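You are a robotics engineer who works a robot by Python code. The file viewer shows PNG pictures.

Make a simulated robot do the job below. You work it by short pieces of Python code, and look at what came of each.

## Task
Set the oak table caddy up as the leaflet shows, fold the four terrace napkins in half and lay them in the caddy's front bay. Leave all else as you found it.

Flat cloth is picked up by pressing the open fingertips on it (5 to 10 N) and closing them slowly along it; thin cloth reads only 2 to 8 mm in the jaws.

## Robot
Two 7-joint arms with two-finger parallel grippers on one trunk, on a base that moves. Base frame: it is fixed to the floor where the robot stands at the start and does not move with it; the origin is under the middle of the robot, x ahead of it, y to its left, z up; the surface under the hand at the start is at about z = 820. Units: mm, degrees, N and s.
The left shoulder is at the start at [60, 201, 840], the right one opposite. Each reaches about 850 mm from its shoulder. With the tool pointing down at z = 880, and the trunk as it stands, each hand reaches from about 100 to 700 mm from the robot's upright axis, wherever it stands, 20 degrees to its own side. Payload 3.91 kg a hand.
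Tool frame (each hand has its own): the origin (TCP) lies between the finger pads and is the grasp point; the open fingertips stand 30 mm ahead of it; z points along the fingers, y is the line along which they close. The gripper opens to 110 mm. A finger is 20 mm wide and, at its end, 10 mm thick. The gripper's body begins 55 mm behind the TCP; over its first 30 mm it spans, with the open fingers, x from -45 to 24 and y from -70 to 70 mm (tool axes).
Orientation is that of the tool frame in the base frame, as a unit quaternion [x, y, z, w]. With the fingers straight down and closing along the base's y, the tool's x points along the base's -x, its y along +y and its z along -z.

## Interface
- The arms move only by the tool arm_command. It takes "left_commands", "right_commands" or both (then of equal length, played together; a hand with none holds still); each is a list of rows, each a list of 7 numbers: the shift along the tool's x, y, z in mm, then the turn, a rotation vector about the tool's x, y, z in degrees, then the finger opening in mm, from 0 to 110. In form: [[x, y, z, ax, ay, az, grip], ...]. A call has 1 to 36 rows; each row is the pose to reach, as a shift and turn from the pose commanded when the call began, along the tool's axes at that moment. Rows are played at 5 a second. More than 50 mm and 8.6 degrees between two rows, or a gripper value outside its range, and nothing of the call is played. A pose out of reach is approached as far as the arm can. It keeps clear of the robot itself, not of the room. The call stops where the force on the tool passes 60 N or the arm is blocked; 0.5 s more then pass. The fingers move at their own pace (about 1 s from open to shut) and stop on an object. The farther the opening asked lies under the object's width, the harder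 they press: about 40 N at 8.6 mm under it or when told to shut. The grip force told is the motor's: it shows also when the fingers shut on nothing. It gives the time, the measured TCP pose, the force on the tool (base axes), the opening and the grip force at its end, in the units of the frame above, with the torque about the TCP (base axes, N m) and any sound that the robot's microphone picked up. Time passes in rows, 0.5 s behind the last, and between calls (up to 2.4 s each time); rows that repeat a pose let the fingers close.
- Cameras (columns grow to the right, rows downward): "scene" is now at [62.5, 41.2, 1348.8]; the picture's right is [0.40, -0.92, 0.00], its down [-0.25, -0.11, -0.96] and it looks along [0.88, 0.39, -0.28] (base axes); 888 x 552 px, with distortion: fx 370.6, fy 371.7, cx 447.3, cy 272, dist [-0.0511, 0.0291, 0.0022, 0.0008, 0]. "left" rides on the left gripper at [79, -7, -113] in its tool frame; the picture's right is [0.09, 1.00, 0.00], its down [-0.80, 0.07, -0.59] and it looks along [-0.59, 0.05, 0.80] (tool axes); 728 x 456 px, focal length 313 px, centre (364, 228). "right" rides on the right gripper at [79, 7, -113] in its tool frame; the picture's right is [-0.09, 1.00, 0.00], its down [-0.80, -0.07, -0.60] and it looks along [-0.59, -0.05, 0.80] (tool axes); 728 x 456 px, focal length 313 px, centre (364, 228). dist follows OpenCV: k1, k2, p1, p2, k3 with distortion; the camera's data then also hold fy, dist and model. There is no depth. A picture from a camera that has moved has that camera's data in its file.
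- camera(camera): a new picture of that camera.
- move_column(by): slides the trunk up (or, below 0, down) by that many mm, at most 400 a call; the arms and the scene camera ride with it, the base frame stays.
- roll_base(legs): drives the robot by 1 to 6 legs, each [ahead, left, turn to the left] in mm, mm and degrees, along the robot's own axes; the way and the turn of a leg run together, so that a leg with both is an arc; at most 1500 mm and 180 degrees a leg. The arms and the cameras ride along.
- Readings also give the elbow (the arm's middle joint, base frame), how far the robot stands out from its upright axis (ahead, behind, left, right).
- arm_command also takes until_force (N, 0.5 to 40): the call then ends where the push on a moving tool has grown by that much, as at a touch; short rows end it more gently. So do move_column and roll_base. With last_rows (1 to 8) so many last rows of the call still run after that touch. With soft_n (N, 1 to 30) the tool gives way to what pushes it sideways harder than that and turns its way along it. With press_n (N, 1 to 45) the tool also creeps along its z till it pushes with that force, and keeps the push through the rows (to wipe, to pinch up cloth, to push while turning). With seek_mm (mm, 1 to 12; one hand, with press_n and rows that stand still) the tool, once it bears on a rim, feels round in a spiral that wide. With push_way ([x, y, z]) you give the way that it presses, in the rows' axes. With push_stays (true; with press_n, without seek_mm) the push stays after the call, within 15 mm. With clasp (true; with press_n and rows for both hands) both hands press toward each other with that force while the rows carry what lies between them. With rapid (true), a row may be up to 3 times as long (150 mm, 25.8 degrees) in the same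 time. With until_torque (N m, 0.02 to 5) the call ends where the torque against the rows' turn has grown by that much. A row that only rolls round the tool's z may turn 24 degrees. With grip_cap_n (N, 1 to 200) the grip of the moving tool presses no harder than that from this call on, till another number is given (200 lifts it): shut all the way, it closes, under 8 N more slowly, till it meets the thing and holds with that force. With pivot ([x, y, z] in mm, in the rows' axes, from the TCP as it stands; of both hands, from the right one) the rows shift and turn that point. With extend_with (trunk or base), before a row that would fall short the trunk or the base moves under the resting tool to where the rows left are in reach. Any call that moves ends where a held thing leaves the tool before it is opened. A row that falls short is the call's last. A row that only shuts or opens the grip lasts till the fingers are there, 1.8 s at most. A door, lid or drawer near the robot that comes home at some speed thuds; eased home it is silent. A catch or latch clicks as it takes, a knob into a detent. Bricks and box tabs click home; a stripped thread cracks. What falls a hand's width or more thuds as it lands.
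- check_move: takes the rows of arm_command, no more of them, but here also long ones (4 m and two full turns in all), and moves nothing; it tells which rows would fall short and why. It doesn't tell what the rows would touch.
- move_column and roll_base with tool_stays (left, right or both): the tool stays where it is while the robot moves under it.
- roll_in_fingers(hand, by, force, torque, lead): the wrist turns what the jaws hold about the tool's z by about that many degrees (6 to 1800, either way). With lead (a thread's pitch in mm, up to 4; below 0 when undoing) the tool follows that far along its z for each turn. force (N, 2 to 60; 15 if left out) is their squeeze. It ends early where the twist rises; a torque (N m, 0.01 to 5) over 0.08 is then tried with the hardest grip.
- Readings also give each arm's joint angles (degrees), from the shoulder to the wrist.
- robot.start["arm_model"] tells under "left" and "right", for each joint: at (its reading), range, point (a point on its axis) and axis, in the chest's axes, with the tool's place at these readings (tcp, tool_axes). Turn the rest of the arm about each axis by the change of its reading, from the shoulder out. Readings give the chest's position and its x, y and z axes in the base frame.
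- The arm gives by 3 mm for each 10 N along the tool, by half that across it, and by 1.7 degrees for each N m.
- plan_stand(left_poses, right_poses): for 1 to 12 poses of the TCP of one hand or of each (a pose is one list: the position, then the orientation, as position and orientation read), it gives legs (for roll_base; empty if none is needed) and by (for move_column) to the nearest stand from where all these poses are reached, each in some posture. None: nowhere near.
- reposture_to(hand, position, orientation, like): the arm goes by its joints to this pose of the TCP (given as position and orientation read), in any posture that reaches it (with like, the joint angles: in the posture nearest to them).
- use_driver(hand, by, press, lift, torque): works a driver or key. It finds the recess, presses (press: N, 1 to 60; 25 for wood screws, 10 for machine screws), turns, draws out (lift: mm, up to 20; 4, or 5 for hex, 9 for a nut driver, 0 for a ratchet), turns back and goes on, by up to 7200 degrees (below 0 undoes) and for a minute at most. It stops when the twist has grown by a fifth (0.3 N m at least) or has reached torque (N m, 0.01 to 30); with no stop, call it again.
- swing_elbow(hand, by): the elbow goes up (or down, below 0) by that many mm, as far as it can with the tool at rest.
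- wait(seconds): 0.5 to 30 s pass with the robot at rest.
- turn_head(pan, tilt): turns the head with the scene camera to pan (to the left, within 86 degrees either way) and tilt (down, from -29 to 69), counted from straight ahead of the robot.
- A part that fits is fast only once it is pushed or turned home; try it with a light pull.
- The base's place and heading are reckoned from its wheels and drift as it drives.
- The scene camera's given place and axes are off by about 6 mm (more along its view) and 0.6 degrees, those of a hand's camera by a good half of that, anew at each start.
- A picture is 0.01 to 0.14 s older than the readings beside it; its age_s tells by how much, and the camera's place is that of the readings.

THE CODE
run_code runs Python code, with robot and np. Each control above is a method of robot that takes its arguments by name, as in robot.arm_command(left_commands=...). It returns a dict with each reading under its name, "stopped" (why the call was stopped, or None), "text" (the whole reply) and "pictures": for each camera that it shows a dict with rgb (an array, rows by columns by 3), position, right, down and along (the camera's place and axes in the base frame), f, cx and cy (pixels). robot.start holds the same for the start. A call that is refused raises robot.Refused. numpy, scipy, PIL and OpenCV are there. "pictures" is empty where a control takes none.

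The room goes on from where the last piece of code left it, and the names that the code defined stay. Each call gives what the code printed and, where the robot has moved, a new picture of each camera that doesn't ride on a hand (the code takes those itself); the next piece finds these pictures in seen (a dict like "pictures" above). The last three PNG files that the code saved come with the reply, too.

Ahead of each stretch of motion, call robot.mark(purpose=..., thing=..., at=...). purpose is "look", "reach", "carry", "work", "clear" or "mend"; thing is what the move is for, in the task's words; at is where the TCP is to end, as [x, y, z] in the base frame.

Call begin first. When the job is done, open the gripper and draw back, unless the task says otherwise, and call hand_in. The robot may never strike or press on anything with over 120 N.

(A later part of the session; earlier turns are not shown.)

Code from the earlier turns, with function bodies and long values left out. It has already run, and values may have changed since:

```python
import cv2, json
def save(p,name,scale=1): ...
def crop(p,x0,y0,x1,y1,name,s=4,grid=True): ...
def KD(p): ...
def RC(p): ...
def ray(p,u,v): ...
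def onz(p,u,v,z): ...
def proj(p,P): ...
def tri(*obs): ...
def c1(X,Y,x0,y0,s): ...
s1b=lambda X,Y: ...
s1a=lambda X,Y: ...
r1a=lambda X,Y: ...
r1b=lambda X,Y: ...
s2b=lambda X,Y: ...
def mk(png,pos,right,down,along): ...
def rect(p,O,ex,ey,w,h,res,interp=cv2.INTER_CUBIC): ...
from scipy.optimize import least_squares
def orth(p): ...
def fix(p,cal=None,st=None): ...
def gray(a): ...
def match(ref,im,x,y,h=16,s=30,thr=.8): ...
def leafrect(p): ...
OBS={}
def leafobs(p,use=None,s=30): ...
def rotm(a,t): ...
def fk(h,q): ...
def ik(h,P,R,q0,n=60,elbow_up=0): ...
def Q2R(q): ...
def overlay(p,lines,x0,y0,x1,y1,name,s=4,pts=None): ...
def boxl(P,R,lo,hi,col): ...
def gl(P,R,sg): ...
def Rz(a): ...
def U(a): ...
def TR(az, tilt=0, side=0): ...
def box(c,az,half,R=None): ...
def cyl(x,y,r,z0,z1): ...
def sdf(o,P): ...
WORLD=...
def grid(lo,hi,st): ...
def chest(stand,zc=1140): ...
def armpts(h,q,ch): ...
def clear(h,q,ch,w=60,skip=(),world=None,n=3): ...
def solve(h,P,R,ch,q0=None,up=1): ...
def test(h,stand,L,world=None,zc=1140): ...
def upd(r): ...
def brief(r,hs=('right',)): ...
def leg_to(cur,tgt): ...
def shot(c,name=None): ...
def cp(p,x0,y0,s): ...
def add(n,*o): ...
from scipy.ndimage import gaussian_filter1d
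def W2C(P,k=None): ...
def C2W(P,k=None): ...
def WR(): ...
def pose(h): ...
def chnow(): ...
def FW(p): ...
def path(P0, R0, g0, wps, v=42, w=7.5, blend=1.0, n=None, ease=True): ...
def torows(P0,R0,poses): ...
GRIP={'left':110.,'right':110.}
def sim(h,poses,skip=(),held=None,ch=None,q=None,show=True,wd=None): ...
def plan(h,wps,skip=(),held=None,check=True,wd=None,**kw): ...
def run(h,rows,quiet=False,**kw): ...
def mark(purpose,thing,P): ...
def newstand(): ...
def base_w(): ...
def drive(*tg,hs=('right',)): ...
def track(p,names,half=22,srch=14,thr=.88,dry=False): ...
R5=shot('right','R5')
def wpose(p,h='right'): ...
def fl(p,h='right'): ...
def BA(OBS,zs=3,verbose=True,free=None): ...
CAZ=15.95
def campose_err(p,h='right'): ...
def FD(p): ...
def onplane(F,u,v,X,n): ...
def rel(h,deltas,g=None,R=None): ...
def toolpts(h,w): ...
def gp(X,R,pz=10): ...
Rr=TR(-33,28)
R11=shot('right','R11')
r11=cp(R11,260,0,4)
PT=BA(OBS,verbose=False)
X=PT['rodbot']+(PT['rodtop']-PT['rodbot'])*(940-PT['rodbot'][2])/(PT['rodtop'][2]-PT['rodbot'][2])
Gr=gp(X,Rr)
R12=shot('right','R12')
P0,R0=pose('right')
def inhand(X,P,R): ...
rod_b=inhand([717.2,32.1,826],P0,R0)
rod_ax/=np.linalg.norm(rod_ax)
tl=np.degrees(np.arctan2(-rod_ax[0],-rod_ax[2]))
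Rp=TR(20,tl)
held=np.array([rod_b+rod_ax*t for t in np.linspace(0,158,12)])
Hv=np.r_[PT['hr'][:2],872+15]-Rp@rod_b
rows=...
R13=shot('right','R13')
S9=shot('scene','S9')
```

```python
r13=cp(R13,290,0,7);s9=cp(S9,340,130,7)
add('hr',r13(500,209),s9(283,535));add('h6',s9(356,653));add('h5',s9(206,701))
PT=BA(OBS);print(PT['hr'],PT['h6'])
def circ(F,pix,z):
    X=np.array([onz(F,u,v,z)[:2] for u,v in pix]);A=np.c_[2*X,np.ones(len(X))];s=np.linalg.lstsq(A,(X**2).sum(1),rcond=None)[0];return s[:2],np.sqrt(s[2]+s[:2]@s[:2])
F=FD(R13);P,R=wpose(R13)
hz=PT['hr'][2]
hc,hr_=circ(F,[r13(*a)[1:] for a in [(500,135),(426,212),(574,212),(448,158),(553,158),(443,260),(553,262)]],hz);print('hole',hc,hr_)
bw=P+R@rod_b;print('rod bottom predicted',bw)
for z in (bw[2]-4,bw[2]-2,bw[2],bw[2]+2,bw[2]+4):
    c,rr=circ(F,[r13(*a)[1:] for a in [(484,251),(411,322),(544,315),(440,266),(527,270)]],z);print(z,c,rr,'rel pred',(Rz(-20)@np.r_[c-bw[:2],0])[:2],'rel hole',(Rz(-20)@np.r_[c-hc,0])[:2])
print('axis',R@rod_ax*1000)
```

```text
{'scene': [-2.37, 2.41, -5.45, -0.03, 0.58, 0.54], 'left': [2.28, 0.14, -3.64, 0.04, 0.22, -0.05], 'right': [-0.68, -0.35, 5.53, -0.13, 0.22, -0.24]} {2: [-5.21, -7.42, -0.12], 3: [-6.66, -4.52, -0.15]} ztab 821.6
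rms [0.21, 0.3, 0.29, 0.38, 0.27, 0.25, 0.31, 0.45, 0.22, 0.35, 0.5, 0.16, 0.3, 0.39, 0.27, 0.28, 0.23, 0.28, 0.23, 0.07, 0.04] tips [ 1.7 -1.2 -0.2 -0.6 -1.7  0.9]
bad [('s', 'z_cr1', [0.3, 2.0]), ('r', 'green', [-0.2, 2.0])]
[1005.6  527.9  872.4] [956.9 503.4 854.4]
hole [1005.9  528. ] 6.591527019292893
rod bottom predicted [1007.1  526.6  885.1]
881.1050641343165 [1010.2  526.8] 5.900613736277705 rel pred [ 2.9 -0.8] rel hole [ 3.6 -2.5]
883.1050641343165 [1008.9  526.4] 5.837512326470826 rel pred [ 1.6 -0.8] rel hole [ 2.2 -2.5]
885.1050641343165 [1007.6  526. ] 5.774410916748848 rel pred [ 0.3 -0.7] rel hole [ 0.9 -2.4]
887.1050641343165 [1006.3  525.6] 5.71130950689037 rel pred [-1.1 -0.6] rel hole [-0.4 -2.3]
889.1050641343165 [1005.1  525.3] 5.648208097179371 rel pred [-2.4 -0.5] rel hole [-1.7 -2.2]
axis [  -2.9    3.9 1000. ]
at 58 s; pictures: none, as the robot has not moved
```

```python
c=Rz(20)@np.array([-.6,2.4,0])
P0,_=pose('right');mark("carry","steel rod",P0+[0,0,-53])
rows=rel('right',[c+[0,0,-z] for z in (4,8,11,14,18,23,28,33,38,43,48,52,56,60)])
r=run('right',rows,until_force=6);R14=shot('right','R14');crop(R14,290,0,430,140,'a.png',6)
```

```text
t 61.1 stopped: stopped in row 14 (right hand): the force on the tool changed by as much as was asked; the commanded pose now lies on the row's line, as far along as the tool got base [230.0, 463.3, 19.6] chest z 1142.8
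  right [1007.2, 532.7, 955.5] [-0.171, 0.955, 0.039, 0.238] F [0.0, -0.8, -0.7] T [0.14, -0.25, 0.03] w 10.6 40.6 q [-5.6, 69.3, -14.1, 45.9, -10.2, 37.9, 4.5]
   right joints allow a turn about the tool's z of : [190.0, -190.0]
   stops so far : 1
   stopped in row 14 (right hand) : the force on the tool changed by as much as was asked; the commanded pose now lies on the row's line, as far along as the tool got
  world [1000.7  526.1  955.5] elbow [653.0, 387.0, 1266.0]
at 61 s; pictures: scene, a.png
```

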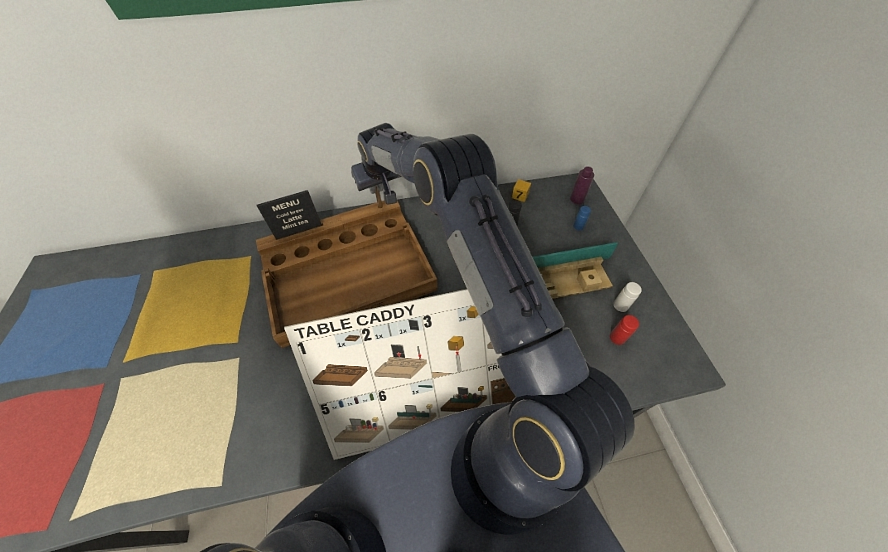

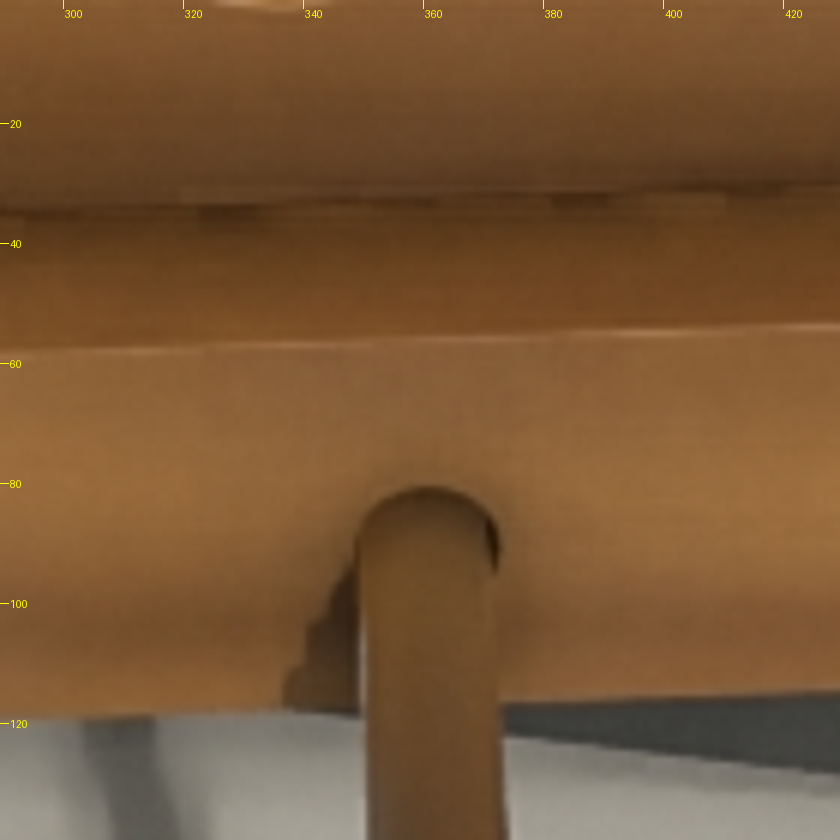

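```python
P0,R0=pose('right')
WORLD['rod']=cyl(1006,528,6,830,991)
mark("clear","steel rod",P0+[-25,-35,120])
rows=rel('right',[[0,0,0]],g=34.);GRIP['right']=34.
rows+=plan('right',[(P0-R0[:,2]*45+[0,0,20],None,36,25),(P0+[-25,-35,120],TR(12,28),50)],skip=['rod'],blend=.6)
run('right',rows);R15=shot('right','R15');S10=shot('scene','S10')
cu=np.mean([PT[n] for n in('cuFR','cuFL','cuBL','cuBR')],0);Rc=TR(-34.2,30);Gc=gp([cu[0],cu[1],848],Rc,18);print(cu,Gc)
mark("reach","number cube",Gc)
rows=plan('right',[([1020,200,1010],TR(-22,30),66),(Gc+[-6,4,58],Rc,66)],blend=1.2)
run('right',rows);R16=shot('right','R16')
overlay(FW(R15),[(np.array([[1006,528,872],[1006,528,991]]),'cyan')],330,0,530,200,'a.png',5)
overlay(FW(R16),fl(R16)+[(np.array([PT[n] for n in('z_cuFR','cuFR','cuFL','cuBL','cuBR','cuFR')]),'cyan')],250,0,480,230,'b.png',4.5)
```

```text
right 6 rows; ik err 0.2 q end [-12  54 -19  55 -11  45  12] min j4 47 min|j6| 38 [(30, 0, 'body', 'rod'), (56, 0, 'wrist', 'rod'), (66, 0, 'fing', 'tier'), (83, 0, 'fing', 'caddy'), (85, 0, 'upper', 'leaflet'), (107, 0, 'body', 'card')]
  check: every row is in reach
t 63.4 stopped: None base [230.0, 463.3, 19.6] chest z 1142.9
  right [982.2, 497.2, 1075.5] [-0.1, 0.966, 0.026, 0.239] F [-0.8, -1.1, -0.9] T [0.15, -0.21, 0.06] w 50.0 0.0 q [-12.0, 53.7, -19.2, 55.4, -10.8, 45.3, 12.5]
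   right joints allow a turn about the tool's z of : [180.0, -200.0]
   stops so far : 1
  world [ 975.6  490.7 1075.5] elbow [609.0, 368.0, 1351.0]
[1047.1  119.1  861.4] [1039.7  124.1  863.6]
right 12 rows; ik err 0.0 q end [ 19  68 -31  39  -4  39  30] min j4 39 min|j6| 37 [(33, 11, 'fing', 'cube'), (54, 11, 'upper', 'leaflet'), (57, 0, 'fing', 'rod'), (66, 11, 'cam', 'black'), (68, 11, 'body', 'black'), (71, 11, 'fing', 'table')]
  check: every row is in reach
t 66.7 stopped: None base [230.0, 463.3, 19.6] chest z 1142.9
  right [1042.4, 134.7, 922.0] [0.282, 0.924, -0.075, 0.247] F [-0.9, -1.0, -0.9] T [0.11, -0.2, 0.08] w 66.0 0.1 q [19.4, 67.8, -30.7, 39.0, -3.8, 38.8, 30.1]
   right joints allow a turn about the tool's z of : [160.0, -220.0]
   stops so far : 1
  world [1034.9  128.   922. ] elbow [678.0, 259.0, 1227.0]
at 67 s; pictures: scene, a.png, b.png
```

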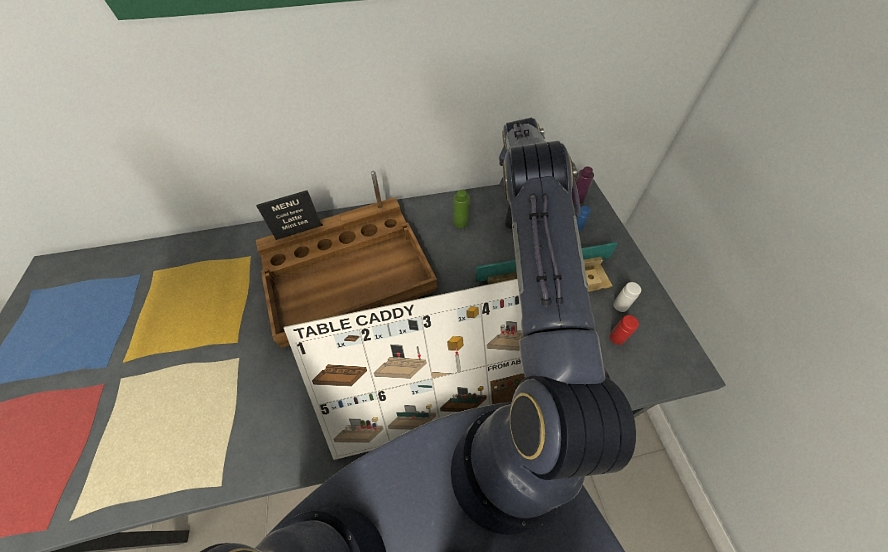

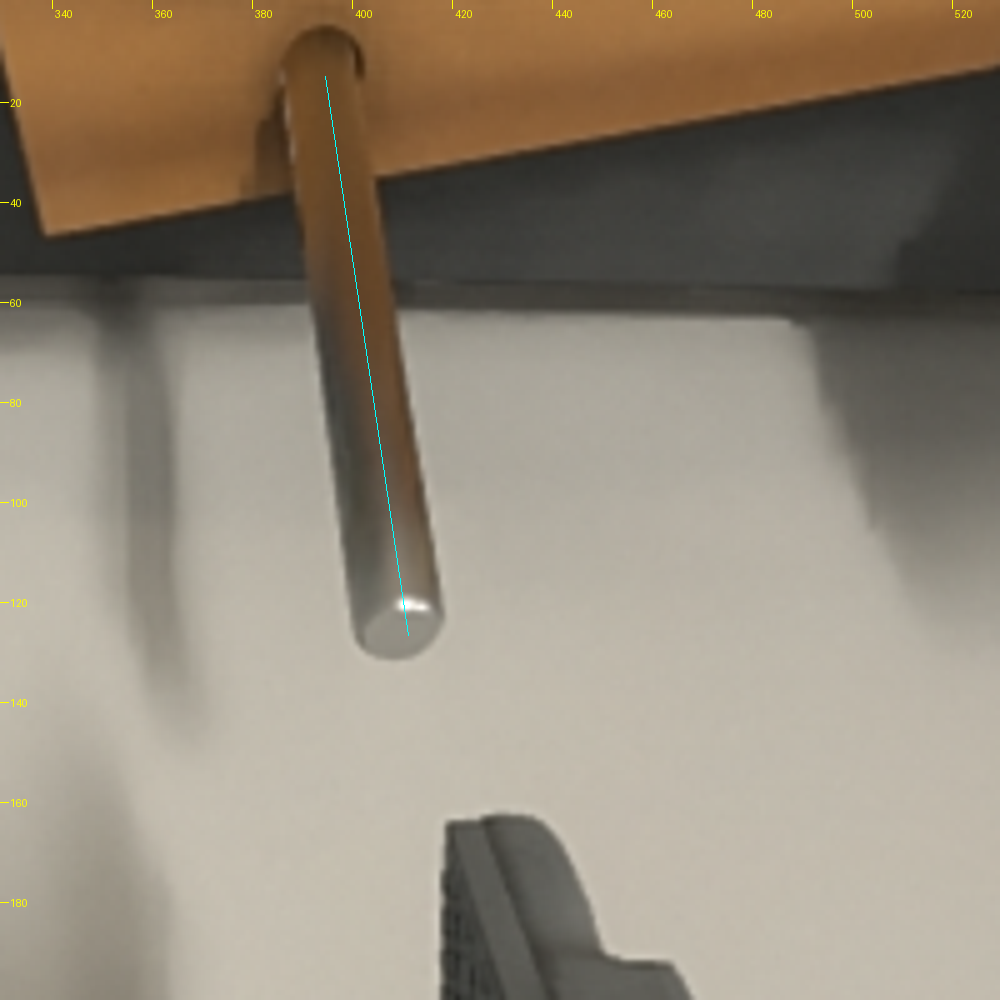

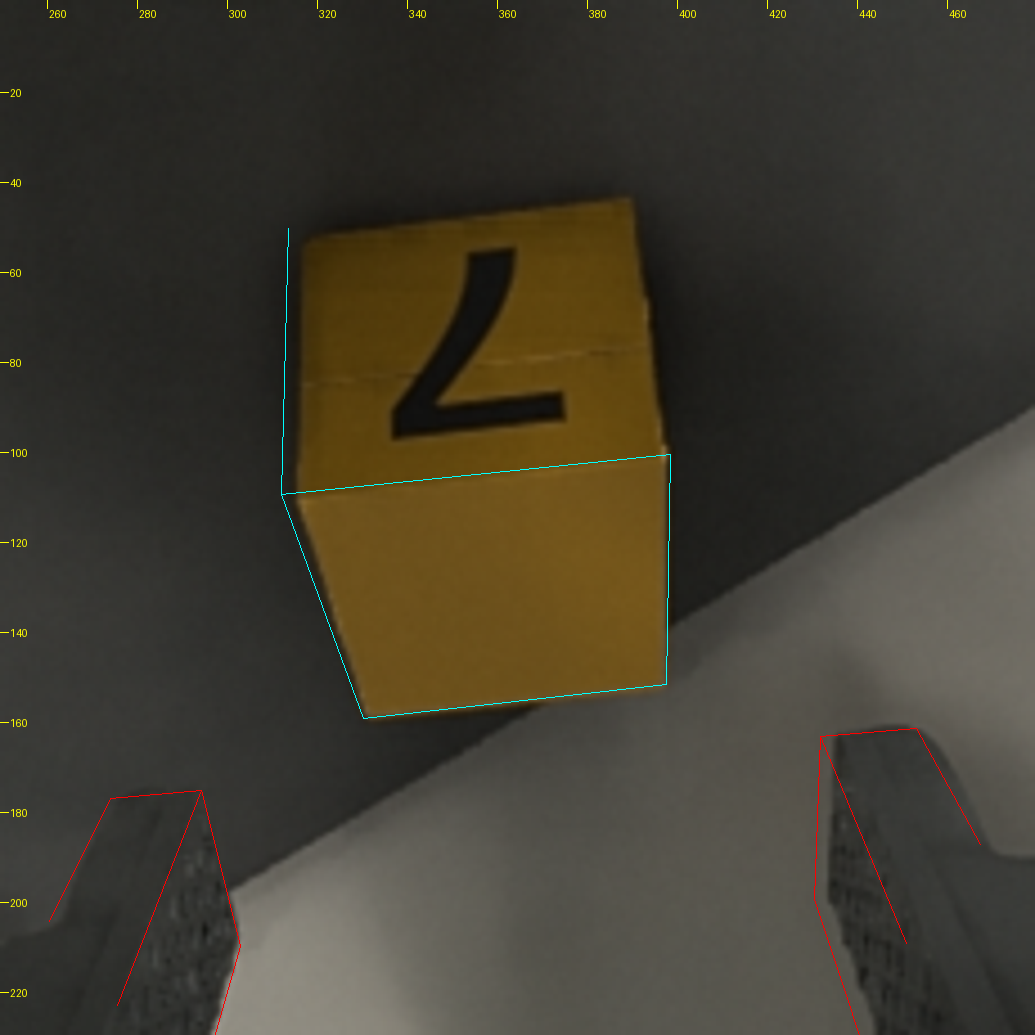

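```python
r16=cp(R16,250,0,4.5);r15=cp(R15,330,0,5)
cobs=dict(z_cuFR=r16(303,238),z_cuFL=r16(633,197),cuFR=r16(297,498),cuFL=r16(668,455),cuBL=r16(668,685),cuBR=r16(366,719))
for n,o in cobs.items(): add(n,o)
add('hr',r15(323,67));add('cornerBR',r15(46,237))
PT=BA(OBS)
CUB=dict(z_cuFR=[-1,-1,-1],z_cuFL=[-1,1,-1],cuFR=[-1,-1,1],cuFL=[-1,1,1],cuBL=[1,1,1],cuBR=[1,-1,1])
def fitcube(F,ob,x0,size=None):
    def f(x):
        s=(size or x[4])/2
        return np.r_[np.concatenate([proj(F,x[:3]+Rz(x[3])@(np.array(CUB[n])*s))[0]-o[1:] for n,o in ob.items()]),(x[2]-s-821.5)*(1 if size is None else .01),(x[4]-40)*.001]
    s=least_squares(f,x0);return s.x,np.abs(s.fun).max()
print(fitcube(FD(R16),cobs,[*cu[:2],841,-34,40]));cx,_=fitcube(FD(R16),cobs,[*cu[:2],841,-34,40],40.);print(cx,_)
for n in cobs: print(n,PT[n])
print('rod top',onz(FD(R15),*r15(400,626)[1:],991))
```

```text
{'scene': [-2.41, 2.56, -5.31, -0.04, 0.57, 0.55], 'left': [2.52, -0.01, -3.34, 0.05, 0.23, -0.05], 'right': [-0.66, -0.38, 5.77, -0.12, 0.23, -0.25]} {2: [-4.98, -7.15, -0.12], 3: [-6.59, -4.17, -0.17]} ztab 820.9
rms [0.21, 0.3, 0.29, 0.37, 0.27, 0.25, 0.3, 0.45, 0.22, 0.35, 0.5, 0.16, 0.29, 0.39, 0.26, 0.29, 0.24, 0.29, 0.22, 0.08, 0.07, 0.11, 0.05] tips [ 1.7 -1.2 -0.2 -0.6 -1.8  0.9]
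bad [('s', 'z_cr1', [0.3, 2.0]), ('r', 'green', [-0.2, 2.1])]
(array([1046.9,  119.5,  841.6,  -33.1,   40.2]), np.float64(0.6338810012493923))
[1046.5  119.8  842.1  -33.1   40. ] 0.6338673727495916
z_cuFR [1019.5  113.5  820.5]
z_cuFL [1041.1  146.9  820.8]
cuFR [1019.8  113.   861. ]
cuFL [1041.5  147.   861.4]
cuBL [1076.4  124.5  859.9]
cuBR [1052.9   91.2  861.5]
rod top [1005.5  526.9  991. ]
at 67 s; pictures: none, as the robot has not moved
```

```python
cc=np.array([1047.0,119.5,841.2]);Rc=TR(-33.1,30);Gc=gp([cc[0],cc[1],848],Rc,18)
rows=plan('right',[(Gc,Rc,56)],skip=['cube'],v=20)
rows+=[rows[-1][:6]+[0.]]
r=run('right',rows);R17=shot('right','R17');crop(R17,250,50,480,300,'a.png',4)
```

```text
right 5 rows; ik err 0.1 q end [ 23  76 -30  32  -3  37  30] min j4 32 min|j6| 37 [(11, 4, 'cam', 'black'), (13, 4, 'fing', 'table'), (20, 4, 'upper', 'leaflet'), (33, 4, 'wrist', 'black'), (37, 4, 'body', 'black'), (49, 4, 'body', 'cube')]
  check: every row is in reach
t 69.0 stopped: None base [230.0, 463.3, 19.6] chest z 1142.9
  right [1047.0, 131.7, 863.8] [0.273, 0.926, -0.073, 0.251] F [-1.3, -1.4, -0.3] T [0.11, -0.19, 0.09] w 39.4 39.7 q [22.9, 75.2, -29.9, 33.3, -3.6, 35.8, 29.9]
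   right joints allow a turn about the tool's z of : [150.0, -220.0]
   stops so far : 1
  world [1039.4  125.1  863.8] elbow [686.0, 253.0, 1180.0]
at 69 s; pictures: scene, a.png
```

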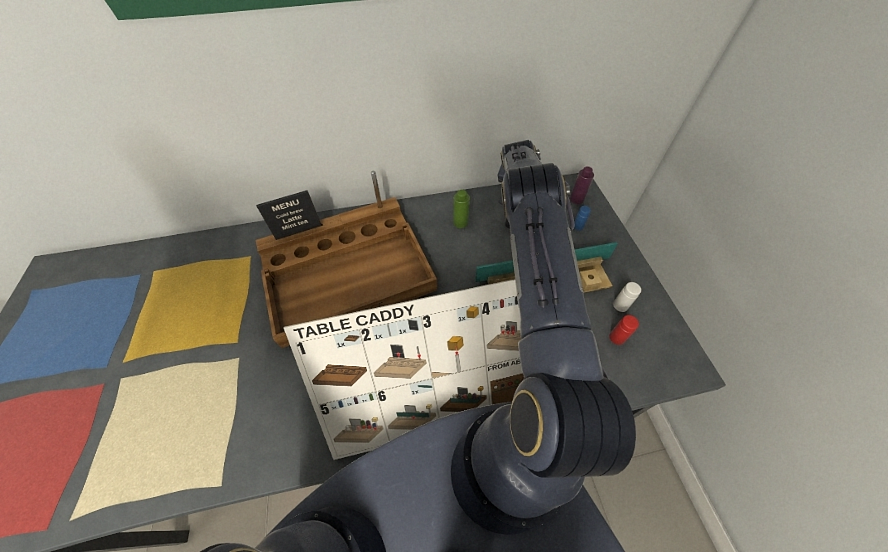

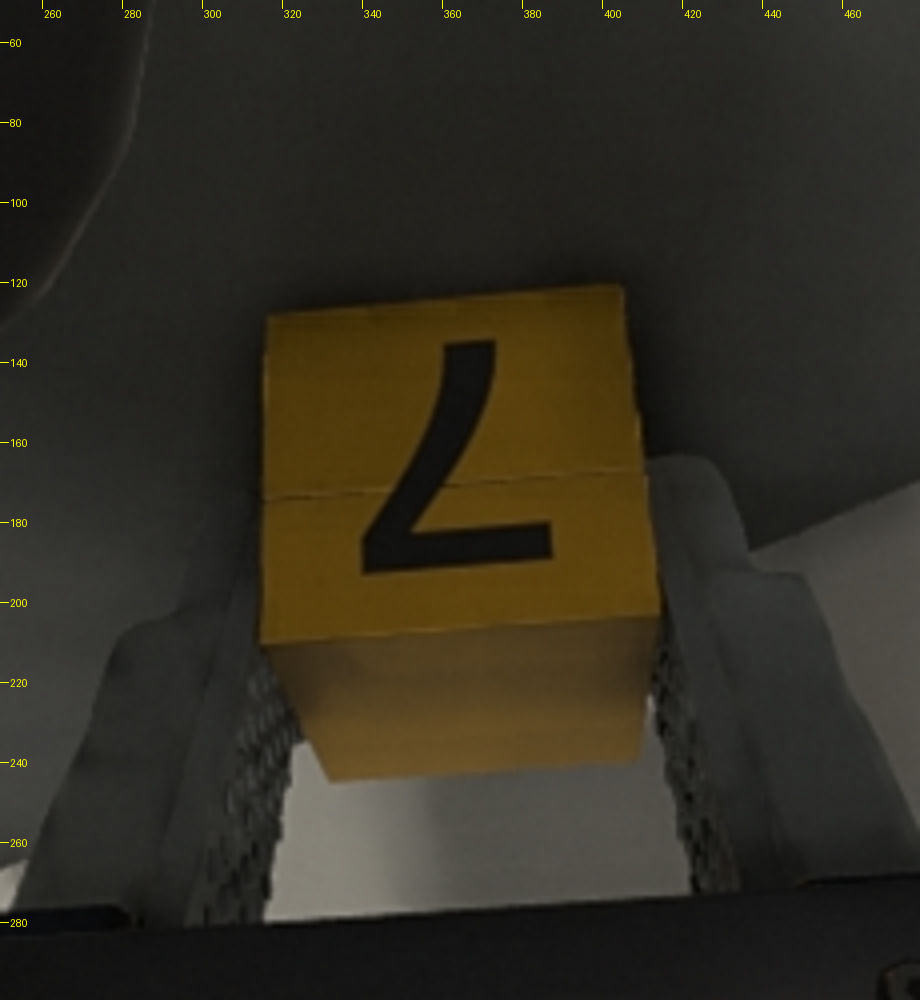

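```python
r17=cp(R17,250,50,4)
cobs=dict(z_cuFR=r17(267,315),z_cuFL=r17(623,283),cuFR=r17(261,644),cuFL=r17(660,614),cuBL=r17(637,761),cuBR=r17(331,782))
cx,e=fitcube(FW(R17),cobs,[*cc,-33,40],40.);print(cx,e,fitcube(FW(R17),cobs,[*cc,-33,40]))
P0,R0=pose('right');cu_b=inhand(cx[:3]-[0,0,20],P0,R0);print(cu_b)
Rcp=Rz(CAZ-cx[3])@R0;WORLD.pop('cube')
held=(grid([-20,-20,0],[20,20,40],10)@Rz(cx[3]).T)@R0+cu_b
RT=np.array([1005.5,526.9,991])
Hv=RT+[0,0,22]-Rcp@cu_b
mark("carry","number cube",Hv)
rows=plan('right',[(P0+[-3,2,55],None,0,28),([1015,230,1040],TR(-18,30),0),(Hv+[0,-45,28],Rcp,0),(Hv,Rcp,0,22)],held=held,skip=['table'],blend=1.0,wd=40)
run('right',rows);R18=shot('right','R18');S11=shot('scene','S11');crop(R18,290,0,440,260,'a.png',4);crop(S11,330,120,450,240,'b.png',7)
```

```text
[1048.   120.4  841.4  -33.4   40. ] 1.3990096883985643 (array([1047.9,  120.5,  841.5,  -33.4,   40. ]), np.float64(1.3990087103770747))
[13.   0.6 41.5]
right 16 rows; ik err 0.2 q end [-11  60 -17  48 -11  44   9] min j4 35 min|j6| 36 [(22, 15, 'held', 'rod'), (24, 0, 'cam', 'black'), (30, 0, 'upper', 'leaflet'), (36, 15, 'fing', 'rod'), (42, 0, 'body', 'black'), (45, 0, 'wrist', 'black')]
  check: every row is in reach
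t 73.4 stopped: None base [230.0, 463.3, 19.6] chest z 1142.9
  right [1004.4, 529.8, 1055.4] [-0.139, 0.956, 0.038, 0.256] F [-0.8, -1.2, -1.1] T [0.17, -0.18, 0.07] w 39.4 39.6 q [-10.2, 60.2, -16.2, 47.3, -10.9, 44.5, 9.1]
   right joints allow a turn about the tool's z of : [180.0, -200.0]
   stops so far : 1
  world [ 998.   523.3 1055.4] elbow [628.0, 381.0, 1319.0]
at 73 s; pictures: scene, a.png, b.png
```

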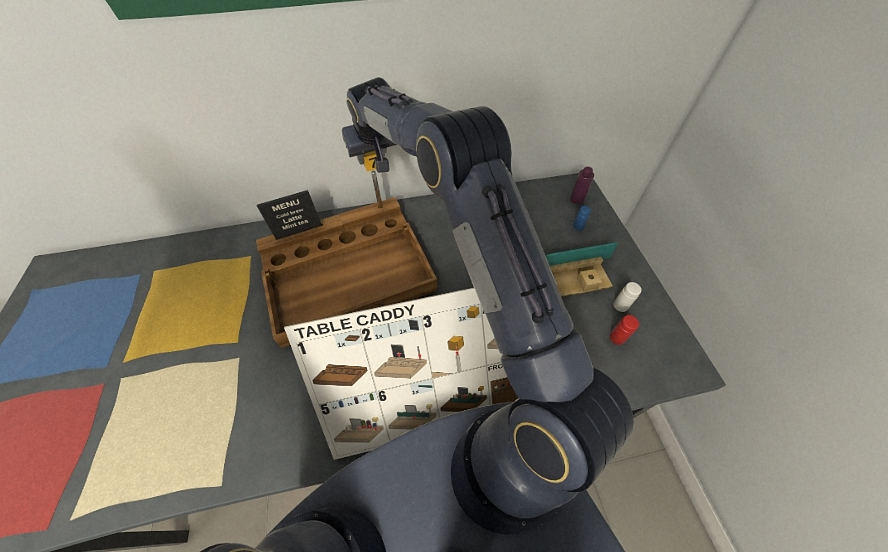

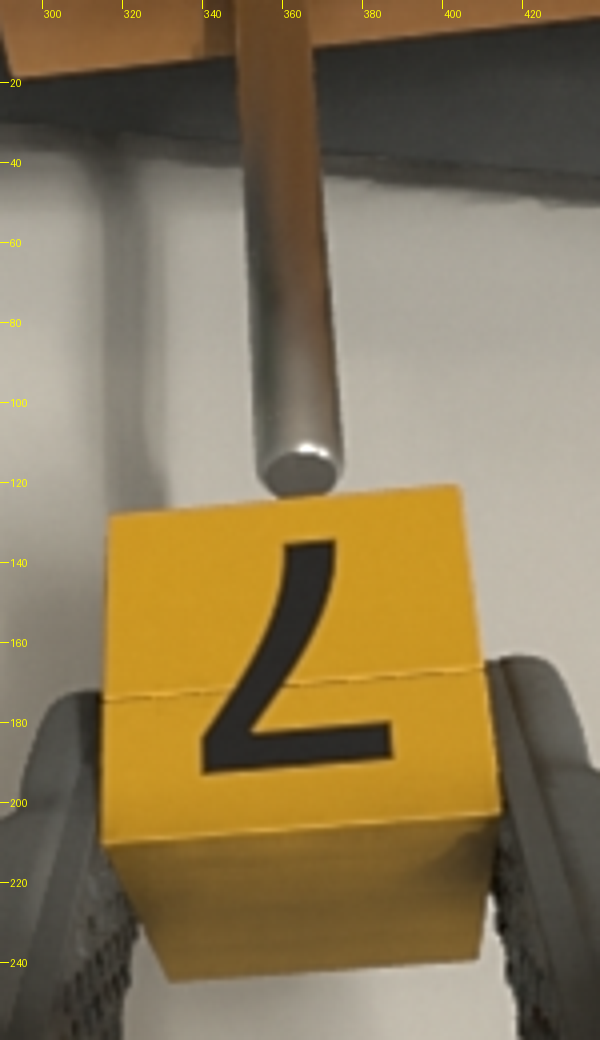

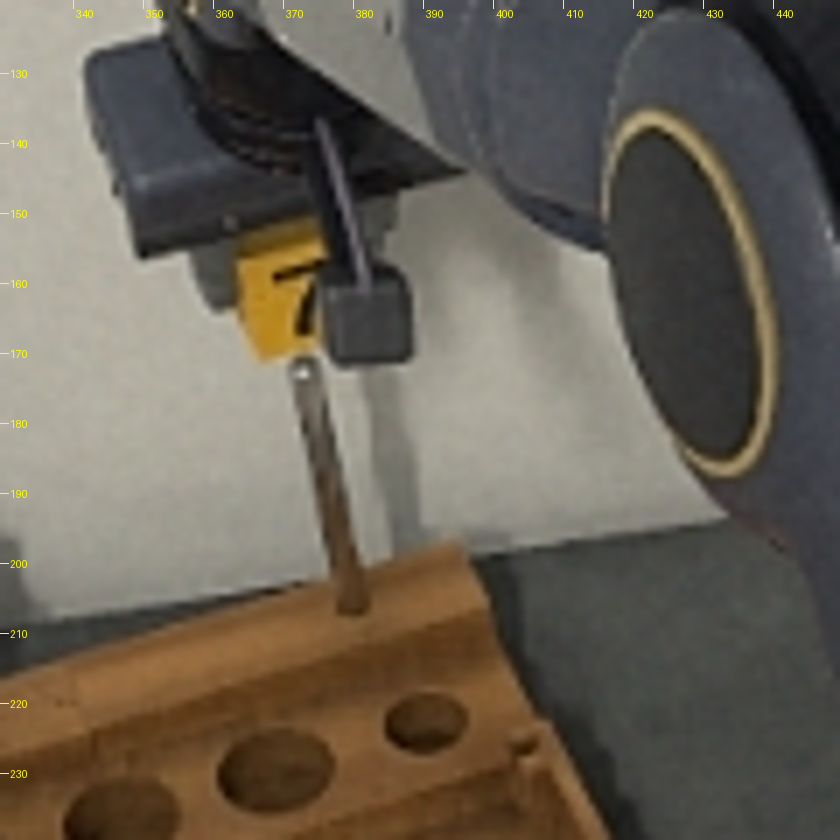

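```python
r18=cp(R18,290,0,4)
F=FW(R18);P,R=wpose(R18)
T,e=tri((F,)+r18(300,473)[1:],(FD(R15),)+r15(400,626)[1:]);print('rod top tri',T,e)
for z in (989,990,991,992): 
    t=onz(F,*r18(300,473)[1:],z);print(z,t,onz(FD(R15),*r15(400,626)[1:],z),'cube-rod',(Rz(-CAZ)@(P+R@cu_b-t)))
cobs=dict(z_cuFR=r18(108,516),z_cuFL=r18(459,485),cuFR=r18(101,846),cuFL=r18(501,814),cuBL=r18(477,959),cuBR=r18(170,983))
cx,e=fitcube(F,cobs,[*(P+R@cu_b+[0,0,20]),16,40],40.);print(cx,e,P+R@cu_b)
```

```text
rod top tri [1009.   528.2  987.9] [0.3, 0.3]
989 [1008.2  528.1  989. ] [1007.5  527.7  989. ] cube-rod [-1.7 -0.9 24. ]
990 [1007.2  527.8  990. ] [1006.5  527.3  990. ] cube-rod [-0.6 -1.  23. ]
991 [1006.2  527.5  991. ] [1005.5  526.9  991. ] cube-rod [ 0.5 -1.  22. ]
992 [1005.1  527.3  992. ] [1004.5  526.6  992. ] cube-rod [ 1.5 -1.  21. ]
[1007.9  526.2 1033.    16.1   40. ] 1.9150920714874997 [1006.9  526.7 1013. ]
at 73 s; pictures: none, as the robot has not moved
```

```python
c=Rz(CAZ)@np.array([-.5,1.3,0])
P0,_=pose('right');mark("carry","number cube",P0+[0,0,-46])
rows=rel('right',[c+[0,0,-z] for z in (5,10,15,19,22,25,29,34,39,43,47,51,55)])
r=run('right',rows,until_force=5);R19=shot('right','R19');crop(R19,290,0,440,260,'a.png',4)
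```

```text
t 76.4 stopped: stopped in row 13 (right hand): the force on the tool changed by as much as was asked; the commanded pose now lies on the row's line, as far along as the tool got base [230.0, 463.3, 19.6] chest z 1142.8
  right [1003.0, 530.8, 1010.8] [-0.139, 0.956, 0.037, 0.255] F [-1.0, -1.1, -0.4] T [0.15, -0.22, 0.05] w 39.4 39.8 q [-9.2, 63.1, -16.4, 49.8, -11.0, 38.9, 9.9]
   right joints allow a turn about the tool's z of : [190.0, -200.0]
   stops so far : 1
   stopped in row 13 (right hand) : the force on the tool changed by as much as was asked; the commanded pose now lies on the row's line, as far along as the tool got
  world [ 996.6  524.3 1010.8] elbow [636.0, 386.0, 1303.0]
at 76 s; pictures: scene, a.png
```

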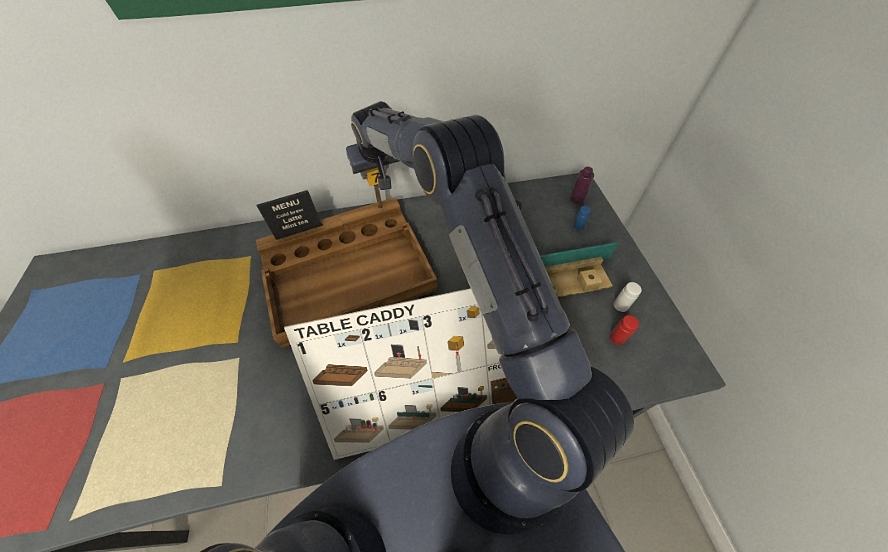

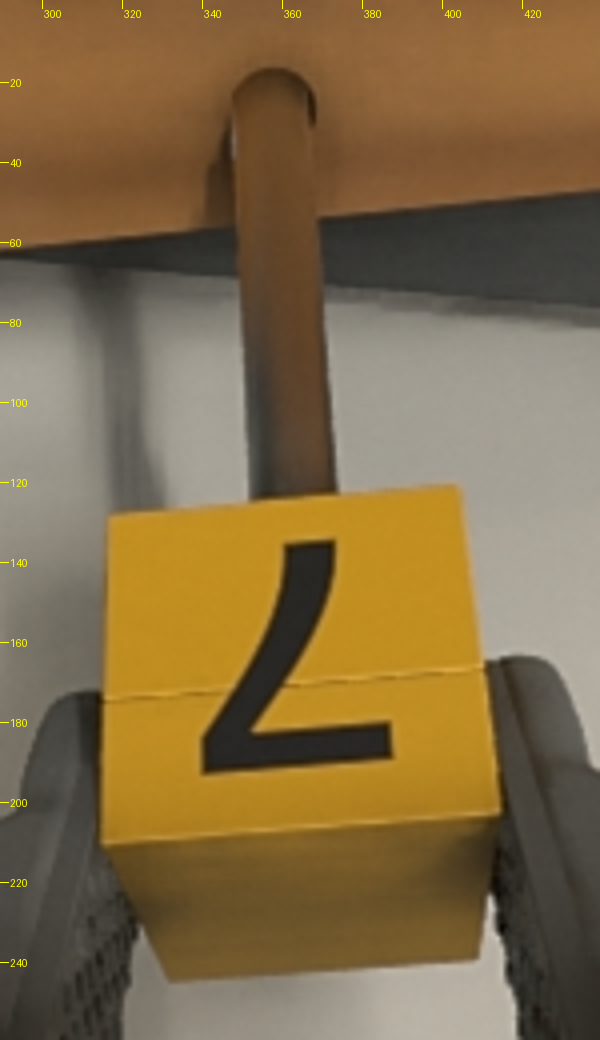

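```python
r19=cp(R19,290,0,4);F=FW(R19);P,R=wpose(R19);cb=P+R@cu_b
print('seam height',onplane(F,*r19(295,684)[1:],cb-U(CAZ)*20,U(CAZ))[2]-onplane(F,*r19(284,500)[1:],cb-U(CAZ)*20,U(CAZ))[2], 'cube bottom',cb)
WORLD['cube']=box(cb+[0,0,20],CAZ,[21,21,20])
Rs=TR(-48,25);Gs=gp([*PT['red'][:2],868],Rs,10)
P0,R0=pose('right')
GRIP['right']=62.
rows=rel('right',[[0,0,0]],g=62.)+plan('right',[(P0-R0[:,2]*50,None,62,25),([860,330,1075],TR(-8,28),62),([650,70,1020],TR(-38,25),62),(Gs-Rs[:,2]*62,Rs,62)],skip=['cube'],blend=1.1)
```

```text
seam height 24.154894197891394 cube bottom [1005.4  527.6  968.4]
right 21 rows; ik err 0.2 q end [ 27  21 -51 137 -35 -19  34] min j4 52 min|j6| 1 [(10, 13, 'cam', 'leaflet'), (18, 19, 'fing', 'red'), (23, 0, 'fing', 'rod'), (58, 0, 'body', 'cube'), (70, 13, 'wrist', 'leaflet'), (74, 19, 'fing', 'white')]
  check: every row is in reach
at 76 s; pictures: scene
```

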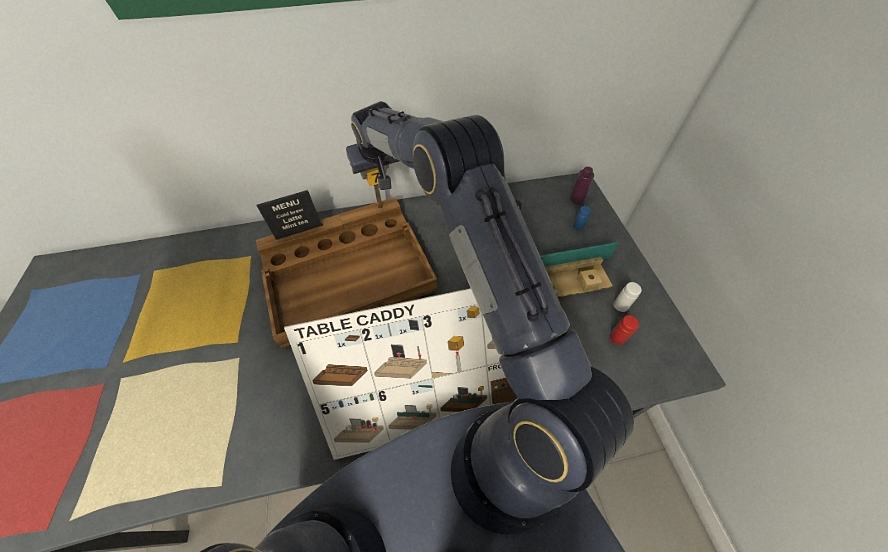

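```python
rows=rel('right',[[0,0,0]],g=62.)+plan('right',[(P0-R0[:,2]*50,None,62,25),([850,220,1070],TR(-12,28),62),([680,25,1010],TR(-40,25),62),(Gs-Rs[:,2]*62,Rs,62)],skip=['cube'],blend=1.1)
mark("reach","red shaker",Gs)
r=run('right',rows);R20=shot('right','R20')
def cyll(c,r,z0,z1,col='cyan'):
    t=np.linspace(0,2*np.pi,33);return [(np.c_[c[0]+r*np.cos(t),c[1]+r*np.sin(t),0*t+z],col) for z in(z0,z1)]
overlay(FW(R20),fl(R20)+cyll(PT['red'],18,821,PT['red'][2]),250,0,480,260,'a.png',4)
```

```text
right 22 rows; ik err 0.2 q end [ 39  17 -37 137 -20 -16  17] min j4 52 min|j6| 0 [(16, 20, 'fing', 'red'), (23, 0, 'fing', 'rod'), (58, 0, 'body', 'cube'), (59, 18, 'fing', 'white'), (61, 13, 'cam', 'leaflet'), (81, 0, 'body', 'rod')]
  check: every row is in reach
t 82.6 stopped: None base [230.0, 463.3, 19.6] chest z 1142.9
  right [556.1, 42.1, 929.7] [0.396, 0.892, -0.084, 0.199] F [-0.5, -0.9, -0.8] T [0.11, -0.13, 0.05] w 62.4 0.0 q [41.6, 17.2, -33.6, 137.3, -19.1, -17.0, 15.9]
   right joints allow a turn about the tool's z of : [240.0, -290.0]
   stops so far : 1
  world [548.2  37.  929.7] elbow [481.0, 155.0, 1424.0]
at 83 s; pictures: scene, a.png
```

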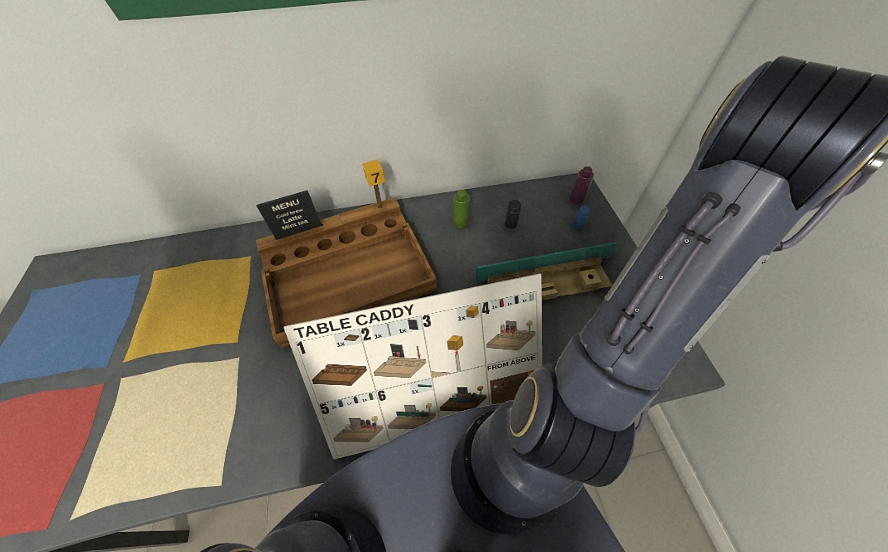

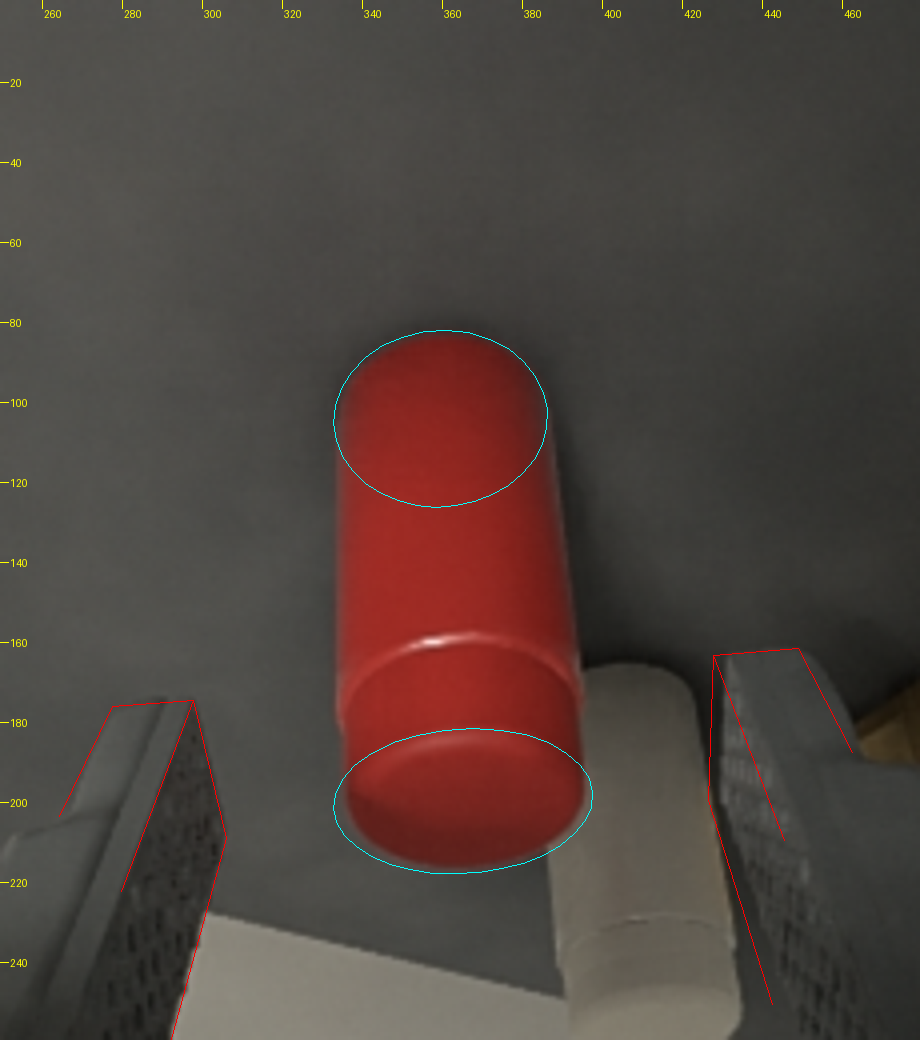

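```python
def edgefit(p,c,r,z,arc=(0,360),F=None,srch=3.0,n=60):
    # fits a horizontal circle to the strongest colour edge near the given one
    F=F or FD(p);c=np.array(c[:2],float)
    for it in range(2):
        X=[];W=[]
        for a in np.linspace(*arc,n,endpoint=False):
            rs=r+np.linspace(-srch,srch,41);P=np.r_[c,z]+rs[:,None]*U(a);uv=proj(F,P).astype(np.float32)
            if uv.min()<1 or uv[:,0].max()>p['rgb'].shape[1]-2 or uv[:,1].max()>p['rgb'].shape[0]-2: continue
            v=cv2.remap(p['rgb'].astype(np.float32),uv[None,:,0],uv[None,:,1],cv2.INTER_CUBIC)[0]
            g=np.linalg.norm(gaussian_filter1d(v,2,axis=0,order=1),axis=1);i=g.argmax()
            if 1<i<39: X.append(P[i,:2]);W.append(g[i])
        X=np.array(X);s=least_squares(lambda x:np.linalg.norm(X-x[:2],axis=1)-x[2],[*c,r],loss='cauchy',f_scale=.3);c=s.x[:2];r=s.x[2]
    return c,r,float(np.median(np.abs(s.fun))),len(X)
for n,r0 in zip(['h1','h2','h3','h4','h5','h6'],[19,19,19,21,21,15]):
    c,rr,e,k=edgefit(R5,PT[n],r0,PT[n][2]);print(n,PT[n],c,'dia %.1f'%(2*rr),round(e,2),k)
c,rr,e,k=edgefit(R20,PT['red'],18,821.3,arc=(132-80,132+80),F=FW(R20));print('red',c,rr,e,k)
c2,rr,e,k=edgefit(R20,PT['red'],17,PT['red'][2],arc=(-48-100,-48+100),F=FW(R20));print('red top',c2,rr,e,k)
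```

```text
h1 [874.9 791.6 854.1] [875.4 791.8] dia 37.7 0.15 60
h2 [891.8 734.4 853.8] [892.2 734.3] dia 37.6 0.15 60
h3 [908.1 677.1 853.8] [908.8 676.5] dia 37.6 0.16 60
h4 [923.9 619.3 854.3] [925.2 618.9] dia 43.5 0.14 60
h5 [940.8 561.4 854.1] [942.  561.2] dia 43.5 0.15 60
h6 [957.3 503.4 854.1] [959.  503.3] dia 31.5 0.18 60
red [569.6  13.3] 17.786073780849733 0.07609156666783434 60
red top [569.3  13.7] 16.07250548975916 0.1386627332623993 60
at 83 s; pictures: none, as the robot has not moved
```

```python
Gs=gp([*PT['red'][:2],868],Rs,10)
rows=plan('right',[(Gs,Rs,52)],skip=['red'],v=22)
rows+=[rows[-1][:6]+[0.]]
r=run('right',rows,grip_cap_n=22);R21=shot('right','R21')
overlay(FW(R21),fl(R21)+cyll(PT['red'],18,821,PT['red'][2]),250,50,480,300,'a.png',4)
```

```text
right 5 rows; ik err 0.1 q end [ 47  31 -29 130 -20 -24  20] min j4 130 min|j6| 18 [(26, 4, 'body', 'red'), (26, 4, 'fing', 'table'), (47, 4, 'fing', 'white'), (51, 4, 'wrist', 'red'), (71, 4, 'body', 'white'), (89, 4, 'fing', 'rack')]
  check: every row is in reach
t 85.5 stopped: None base [230.0, 463.3, 19.6] chest z 1142.9
  right [574.0, 21.7, 877.4] [0.397, 0.892, -0.09, 0.197] F [-0.5, -0.9, 0.6] T [0.09, -0.21, 0.04] w 35.2 19.7 q [46.9, 30.9, -29.3, 130.2, -19.2, -23.4, 19.8]
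   right joints allow a turn about the tool's z of : [260.0, -290.0]
   stops so far : 1
  world [566.1  16.5 877.4] elbow [537.0, 127.0, 1372.0]
at 86 s; pictures: scene, a.png
```

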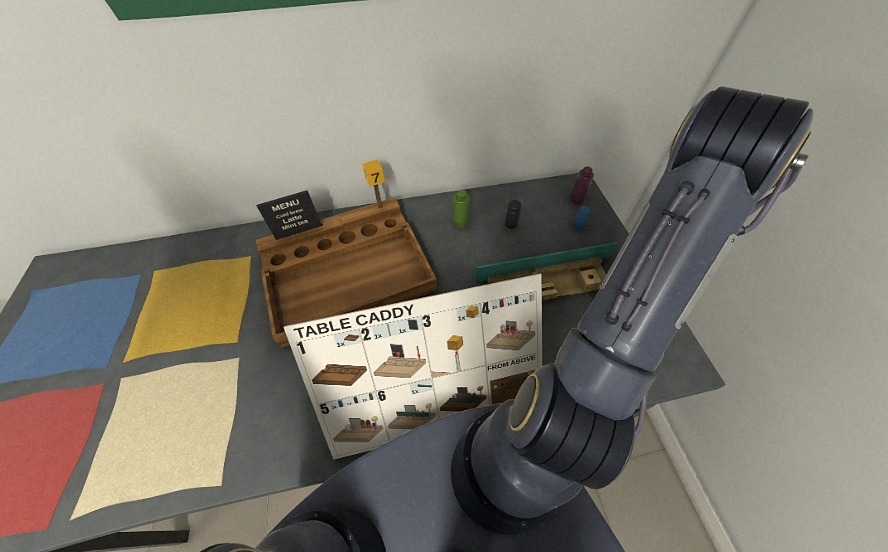

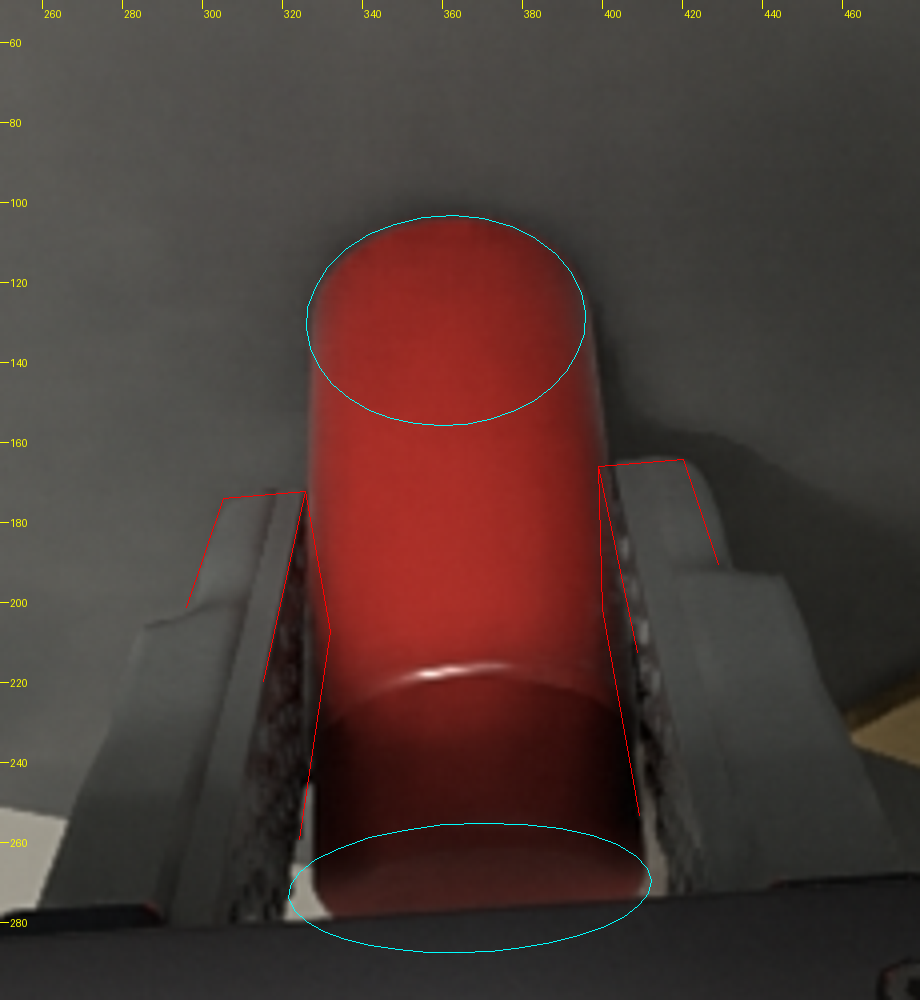

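```python
ZT=821.3
def grabbed(p,name,r,hgt,az):
    P0,R0=pose('right');c,rr,e,k=edgefit(p,PT[name],r,ZT,arc=(az+180-75,az+180+75),F=FW(p));
    c=c+(rr-r)*U(az+180)[:2]*.8
    b=inhand([*c,ZT],P0,R0);print('held',name,c,'r %.1f'%rr,round(e,2),'in hand',b)
    t=np.linspace(0,2*np.pi,16,endpoint=False)
    held=np.vstack([np.c_[c[0]+r*np.cos(t),c[1]+r*np.sin(t),0*t+z] for z in np.linspace(ZT,ZT+hgt,6)]);WORLD.pop(name,None)
    return dict(name=name,b=b,R0=R0,az=az,r=r,h=hgt,held=(held-P0)@R0,ax=R0.T@[0,0,1.])
def hover(H,hole,az,gap=14):
    R=Rz(az-H['az'])@H['R0'];return np.r_[PT[hole][:2],854+gap]-R@H['b'],R
def holecheck(H,hole,rh,az,name):
    p=shot('right',name);F=FW(p);P,R=wpose(p)
    hc,rr,e,k=edgefit(p,PT[hole],rh,854.1,arc=(az+180-85,az+180+85),F=F,srch=2.5)
    bw=P+R@H['b']
    oc,ro,e2,k2=edgefit(p,bw,H['r'],bw[2],arc=(az+180-70,az+180+70),F=F,srch=1.5)
    d=Rz(-az)@np.r_[hc+(rr-rh)*U(az+180)[:2]*.75-bw[:2],0]
    print('hole',hc,'r %.1f'%rr,round(e,2),k,'| part',bw,'seen',oc,'r %.1f'%ro,round(e2,2),'| move u,v',d[:2],'axis',R@H['ax']*1000)
    overlay(F,cyll(hc,rr,854.1,854.1,'yellow')+cyll(bw,H['r'],bw[2],bw[2]),270,20,460,260,'a.png',4)
    return Rz(az)@d,bw[2]
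H=grabbed(R21,'red',18,77,-48)
Hv,Rp=hover(H,'h3',33);P0,R0=pose('right')
mark("carry","red shaker",Hv)
rows=plan('right',[(P0+[0,0,55],None,0,28),([680,25,1020],TR(-38,25),0),([850,215,1040],TR(-10,25),0),([885,560,1000],TR(26,25),0),(Hv+[-6,-8,28],Rp,0,35),(Hv,Rp,0,18)],held=H['held'],skip=['table'],blend=1.0,wd=36)
```

```text
held red [569.6  13.6] r 17.9 0.02 in hand [19.6  0.9 52.7]
right 27 rows; ik err 0.1 q end [-18  76 -10  48 -16  37  10] min j4 48 min|j6| 1 [(16, 26, 'held', 'caddy'), (24, 3, 'held', 'white'), (24, 26, 'held', 'tier'), (28, 26, 'fing', 'card'), (32, 26, 'body', 'card'), (32, 26, 'held', 'card')]
  check: every row is in reach
at 86 s; pictures: scene
```

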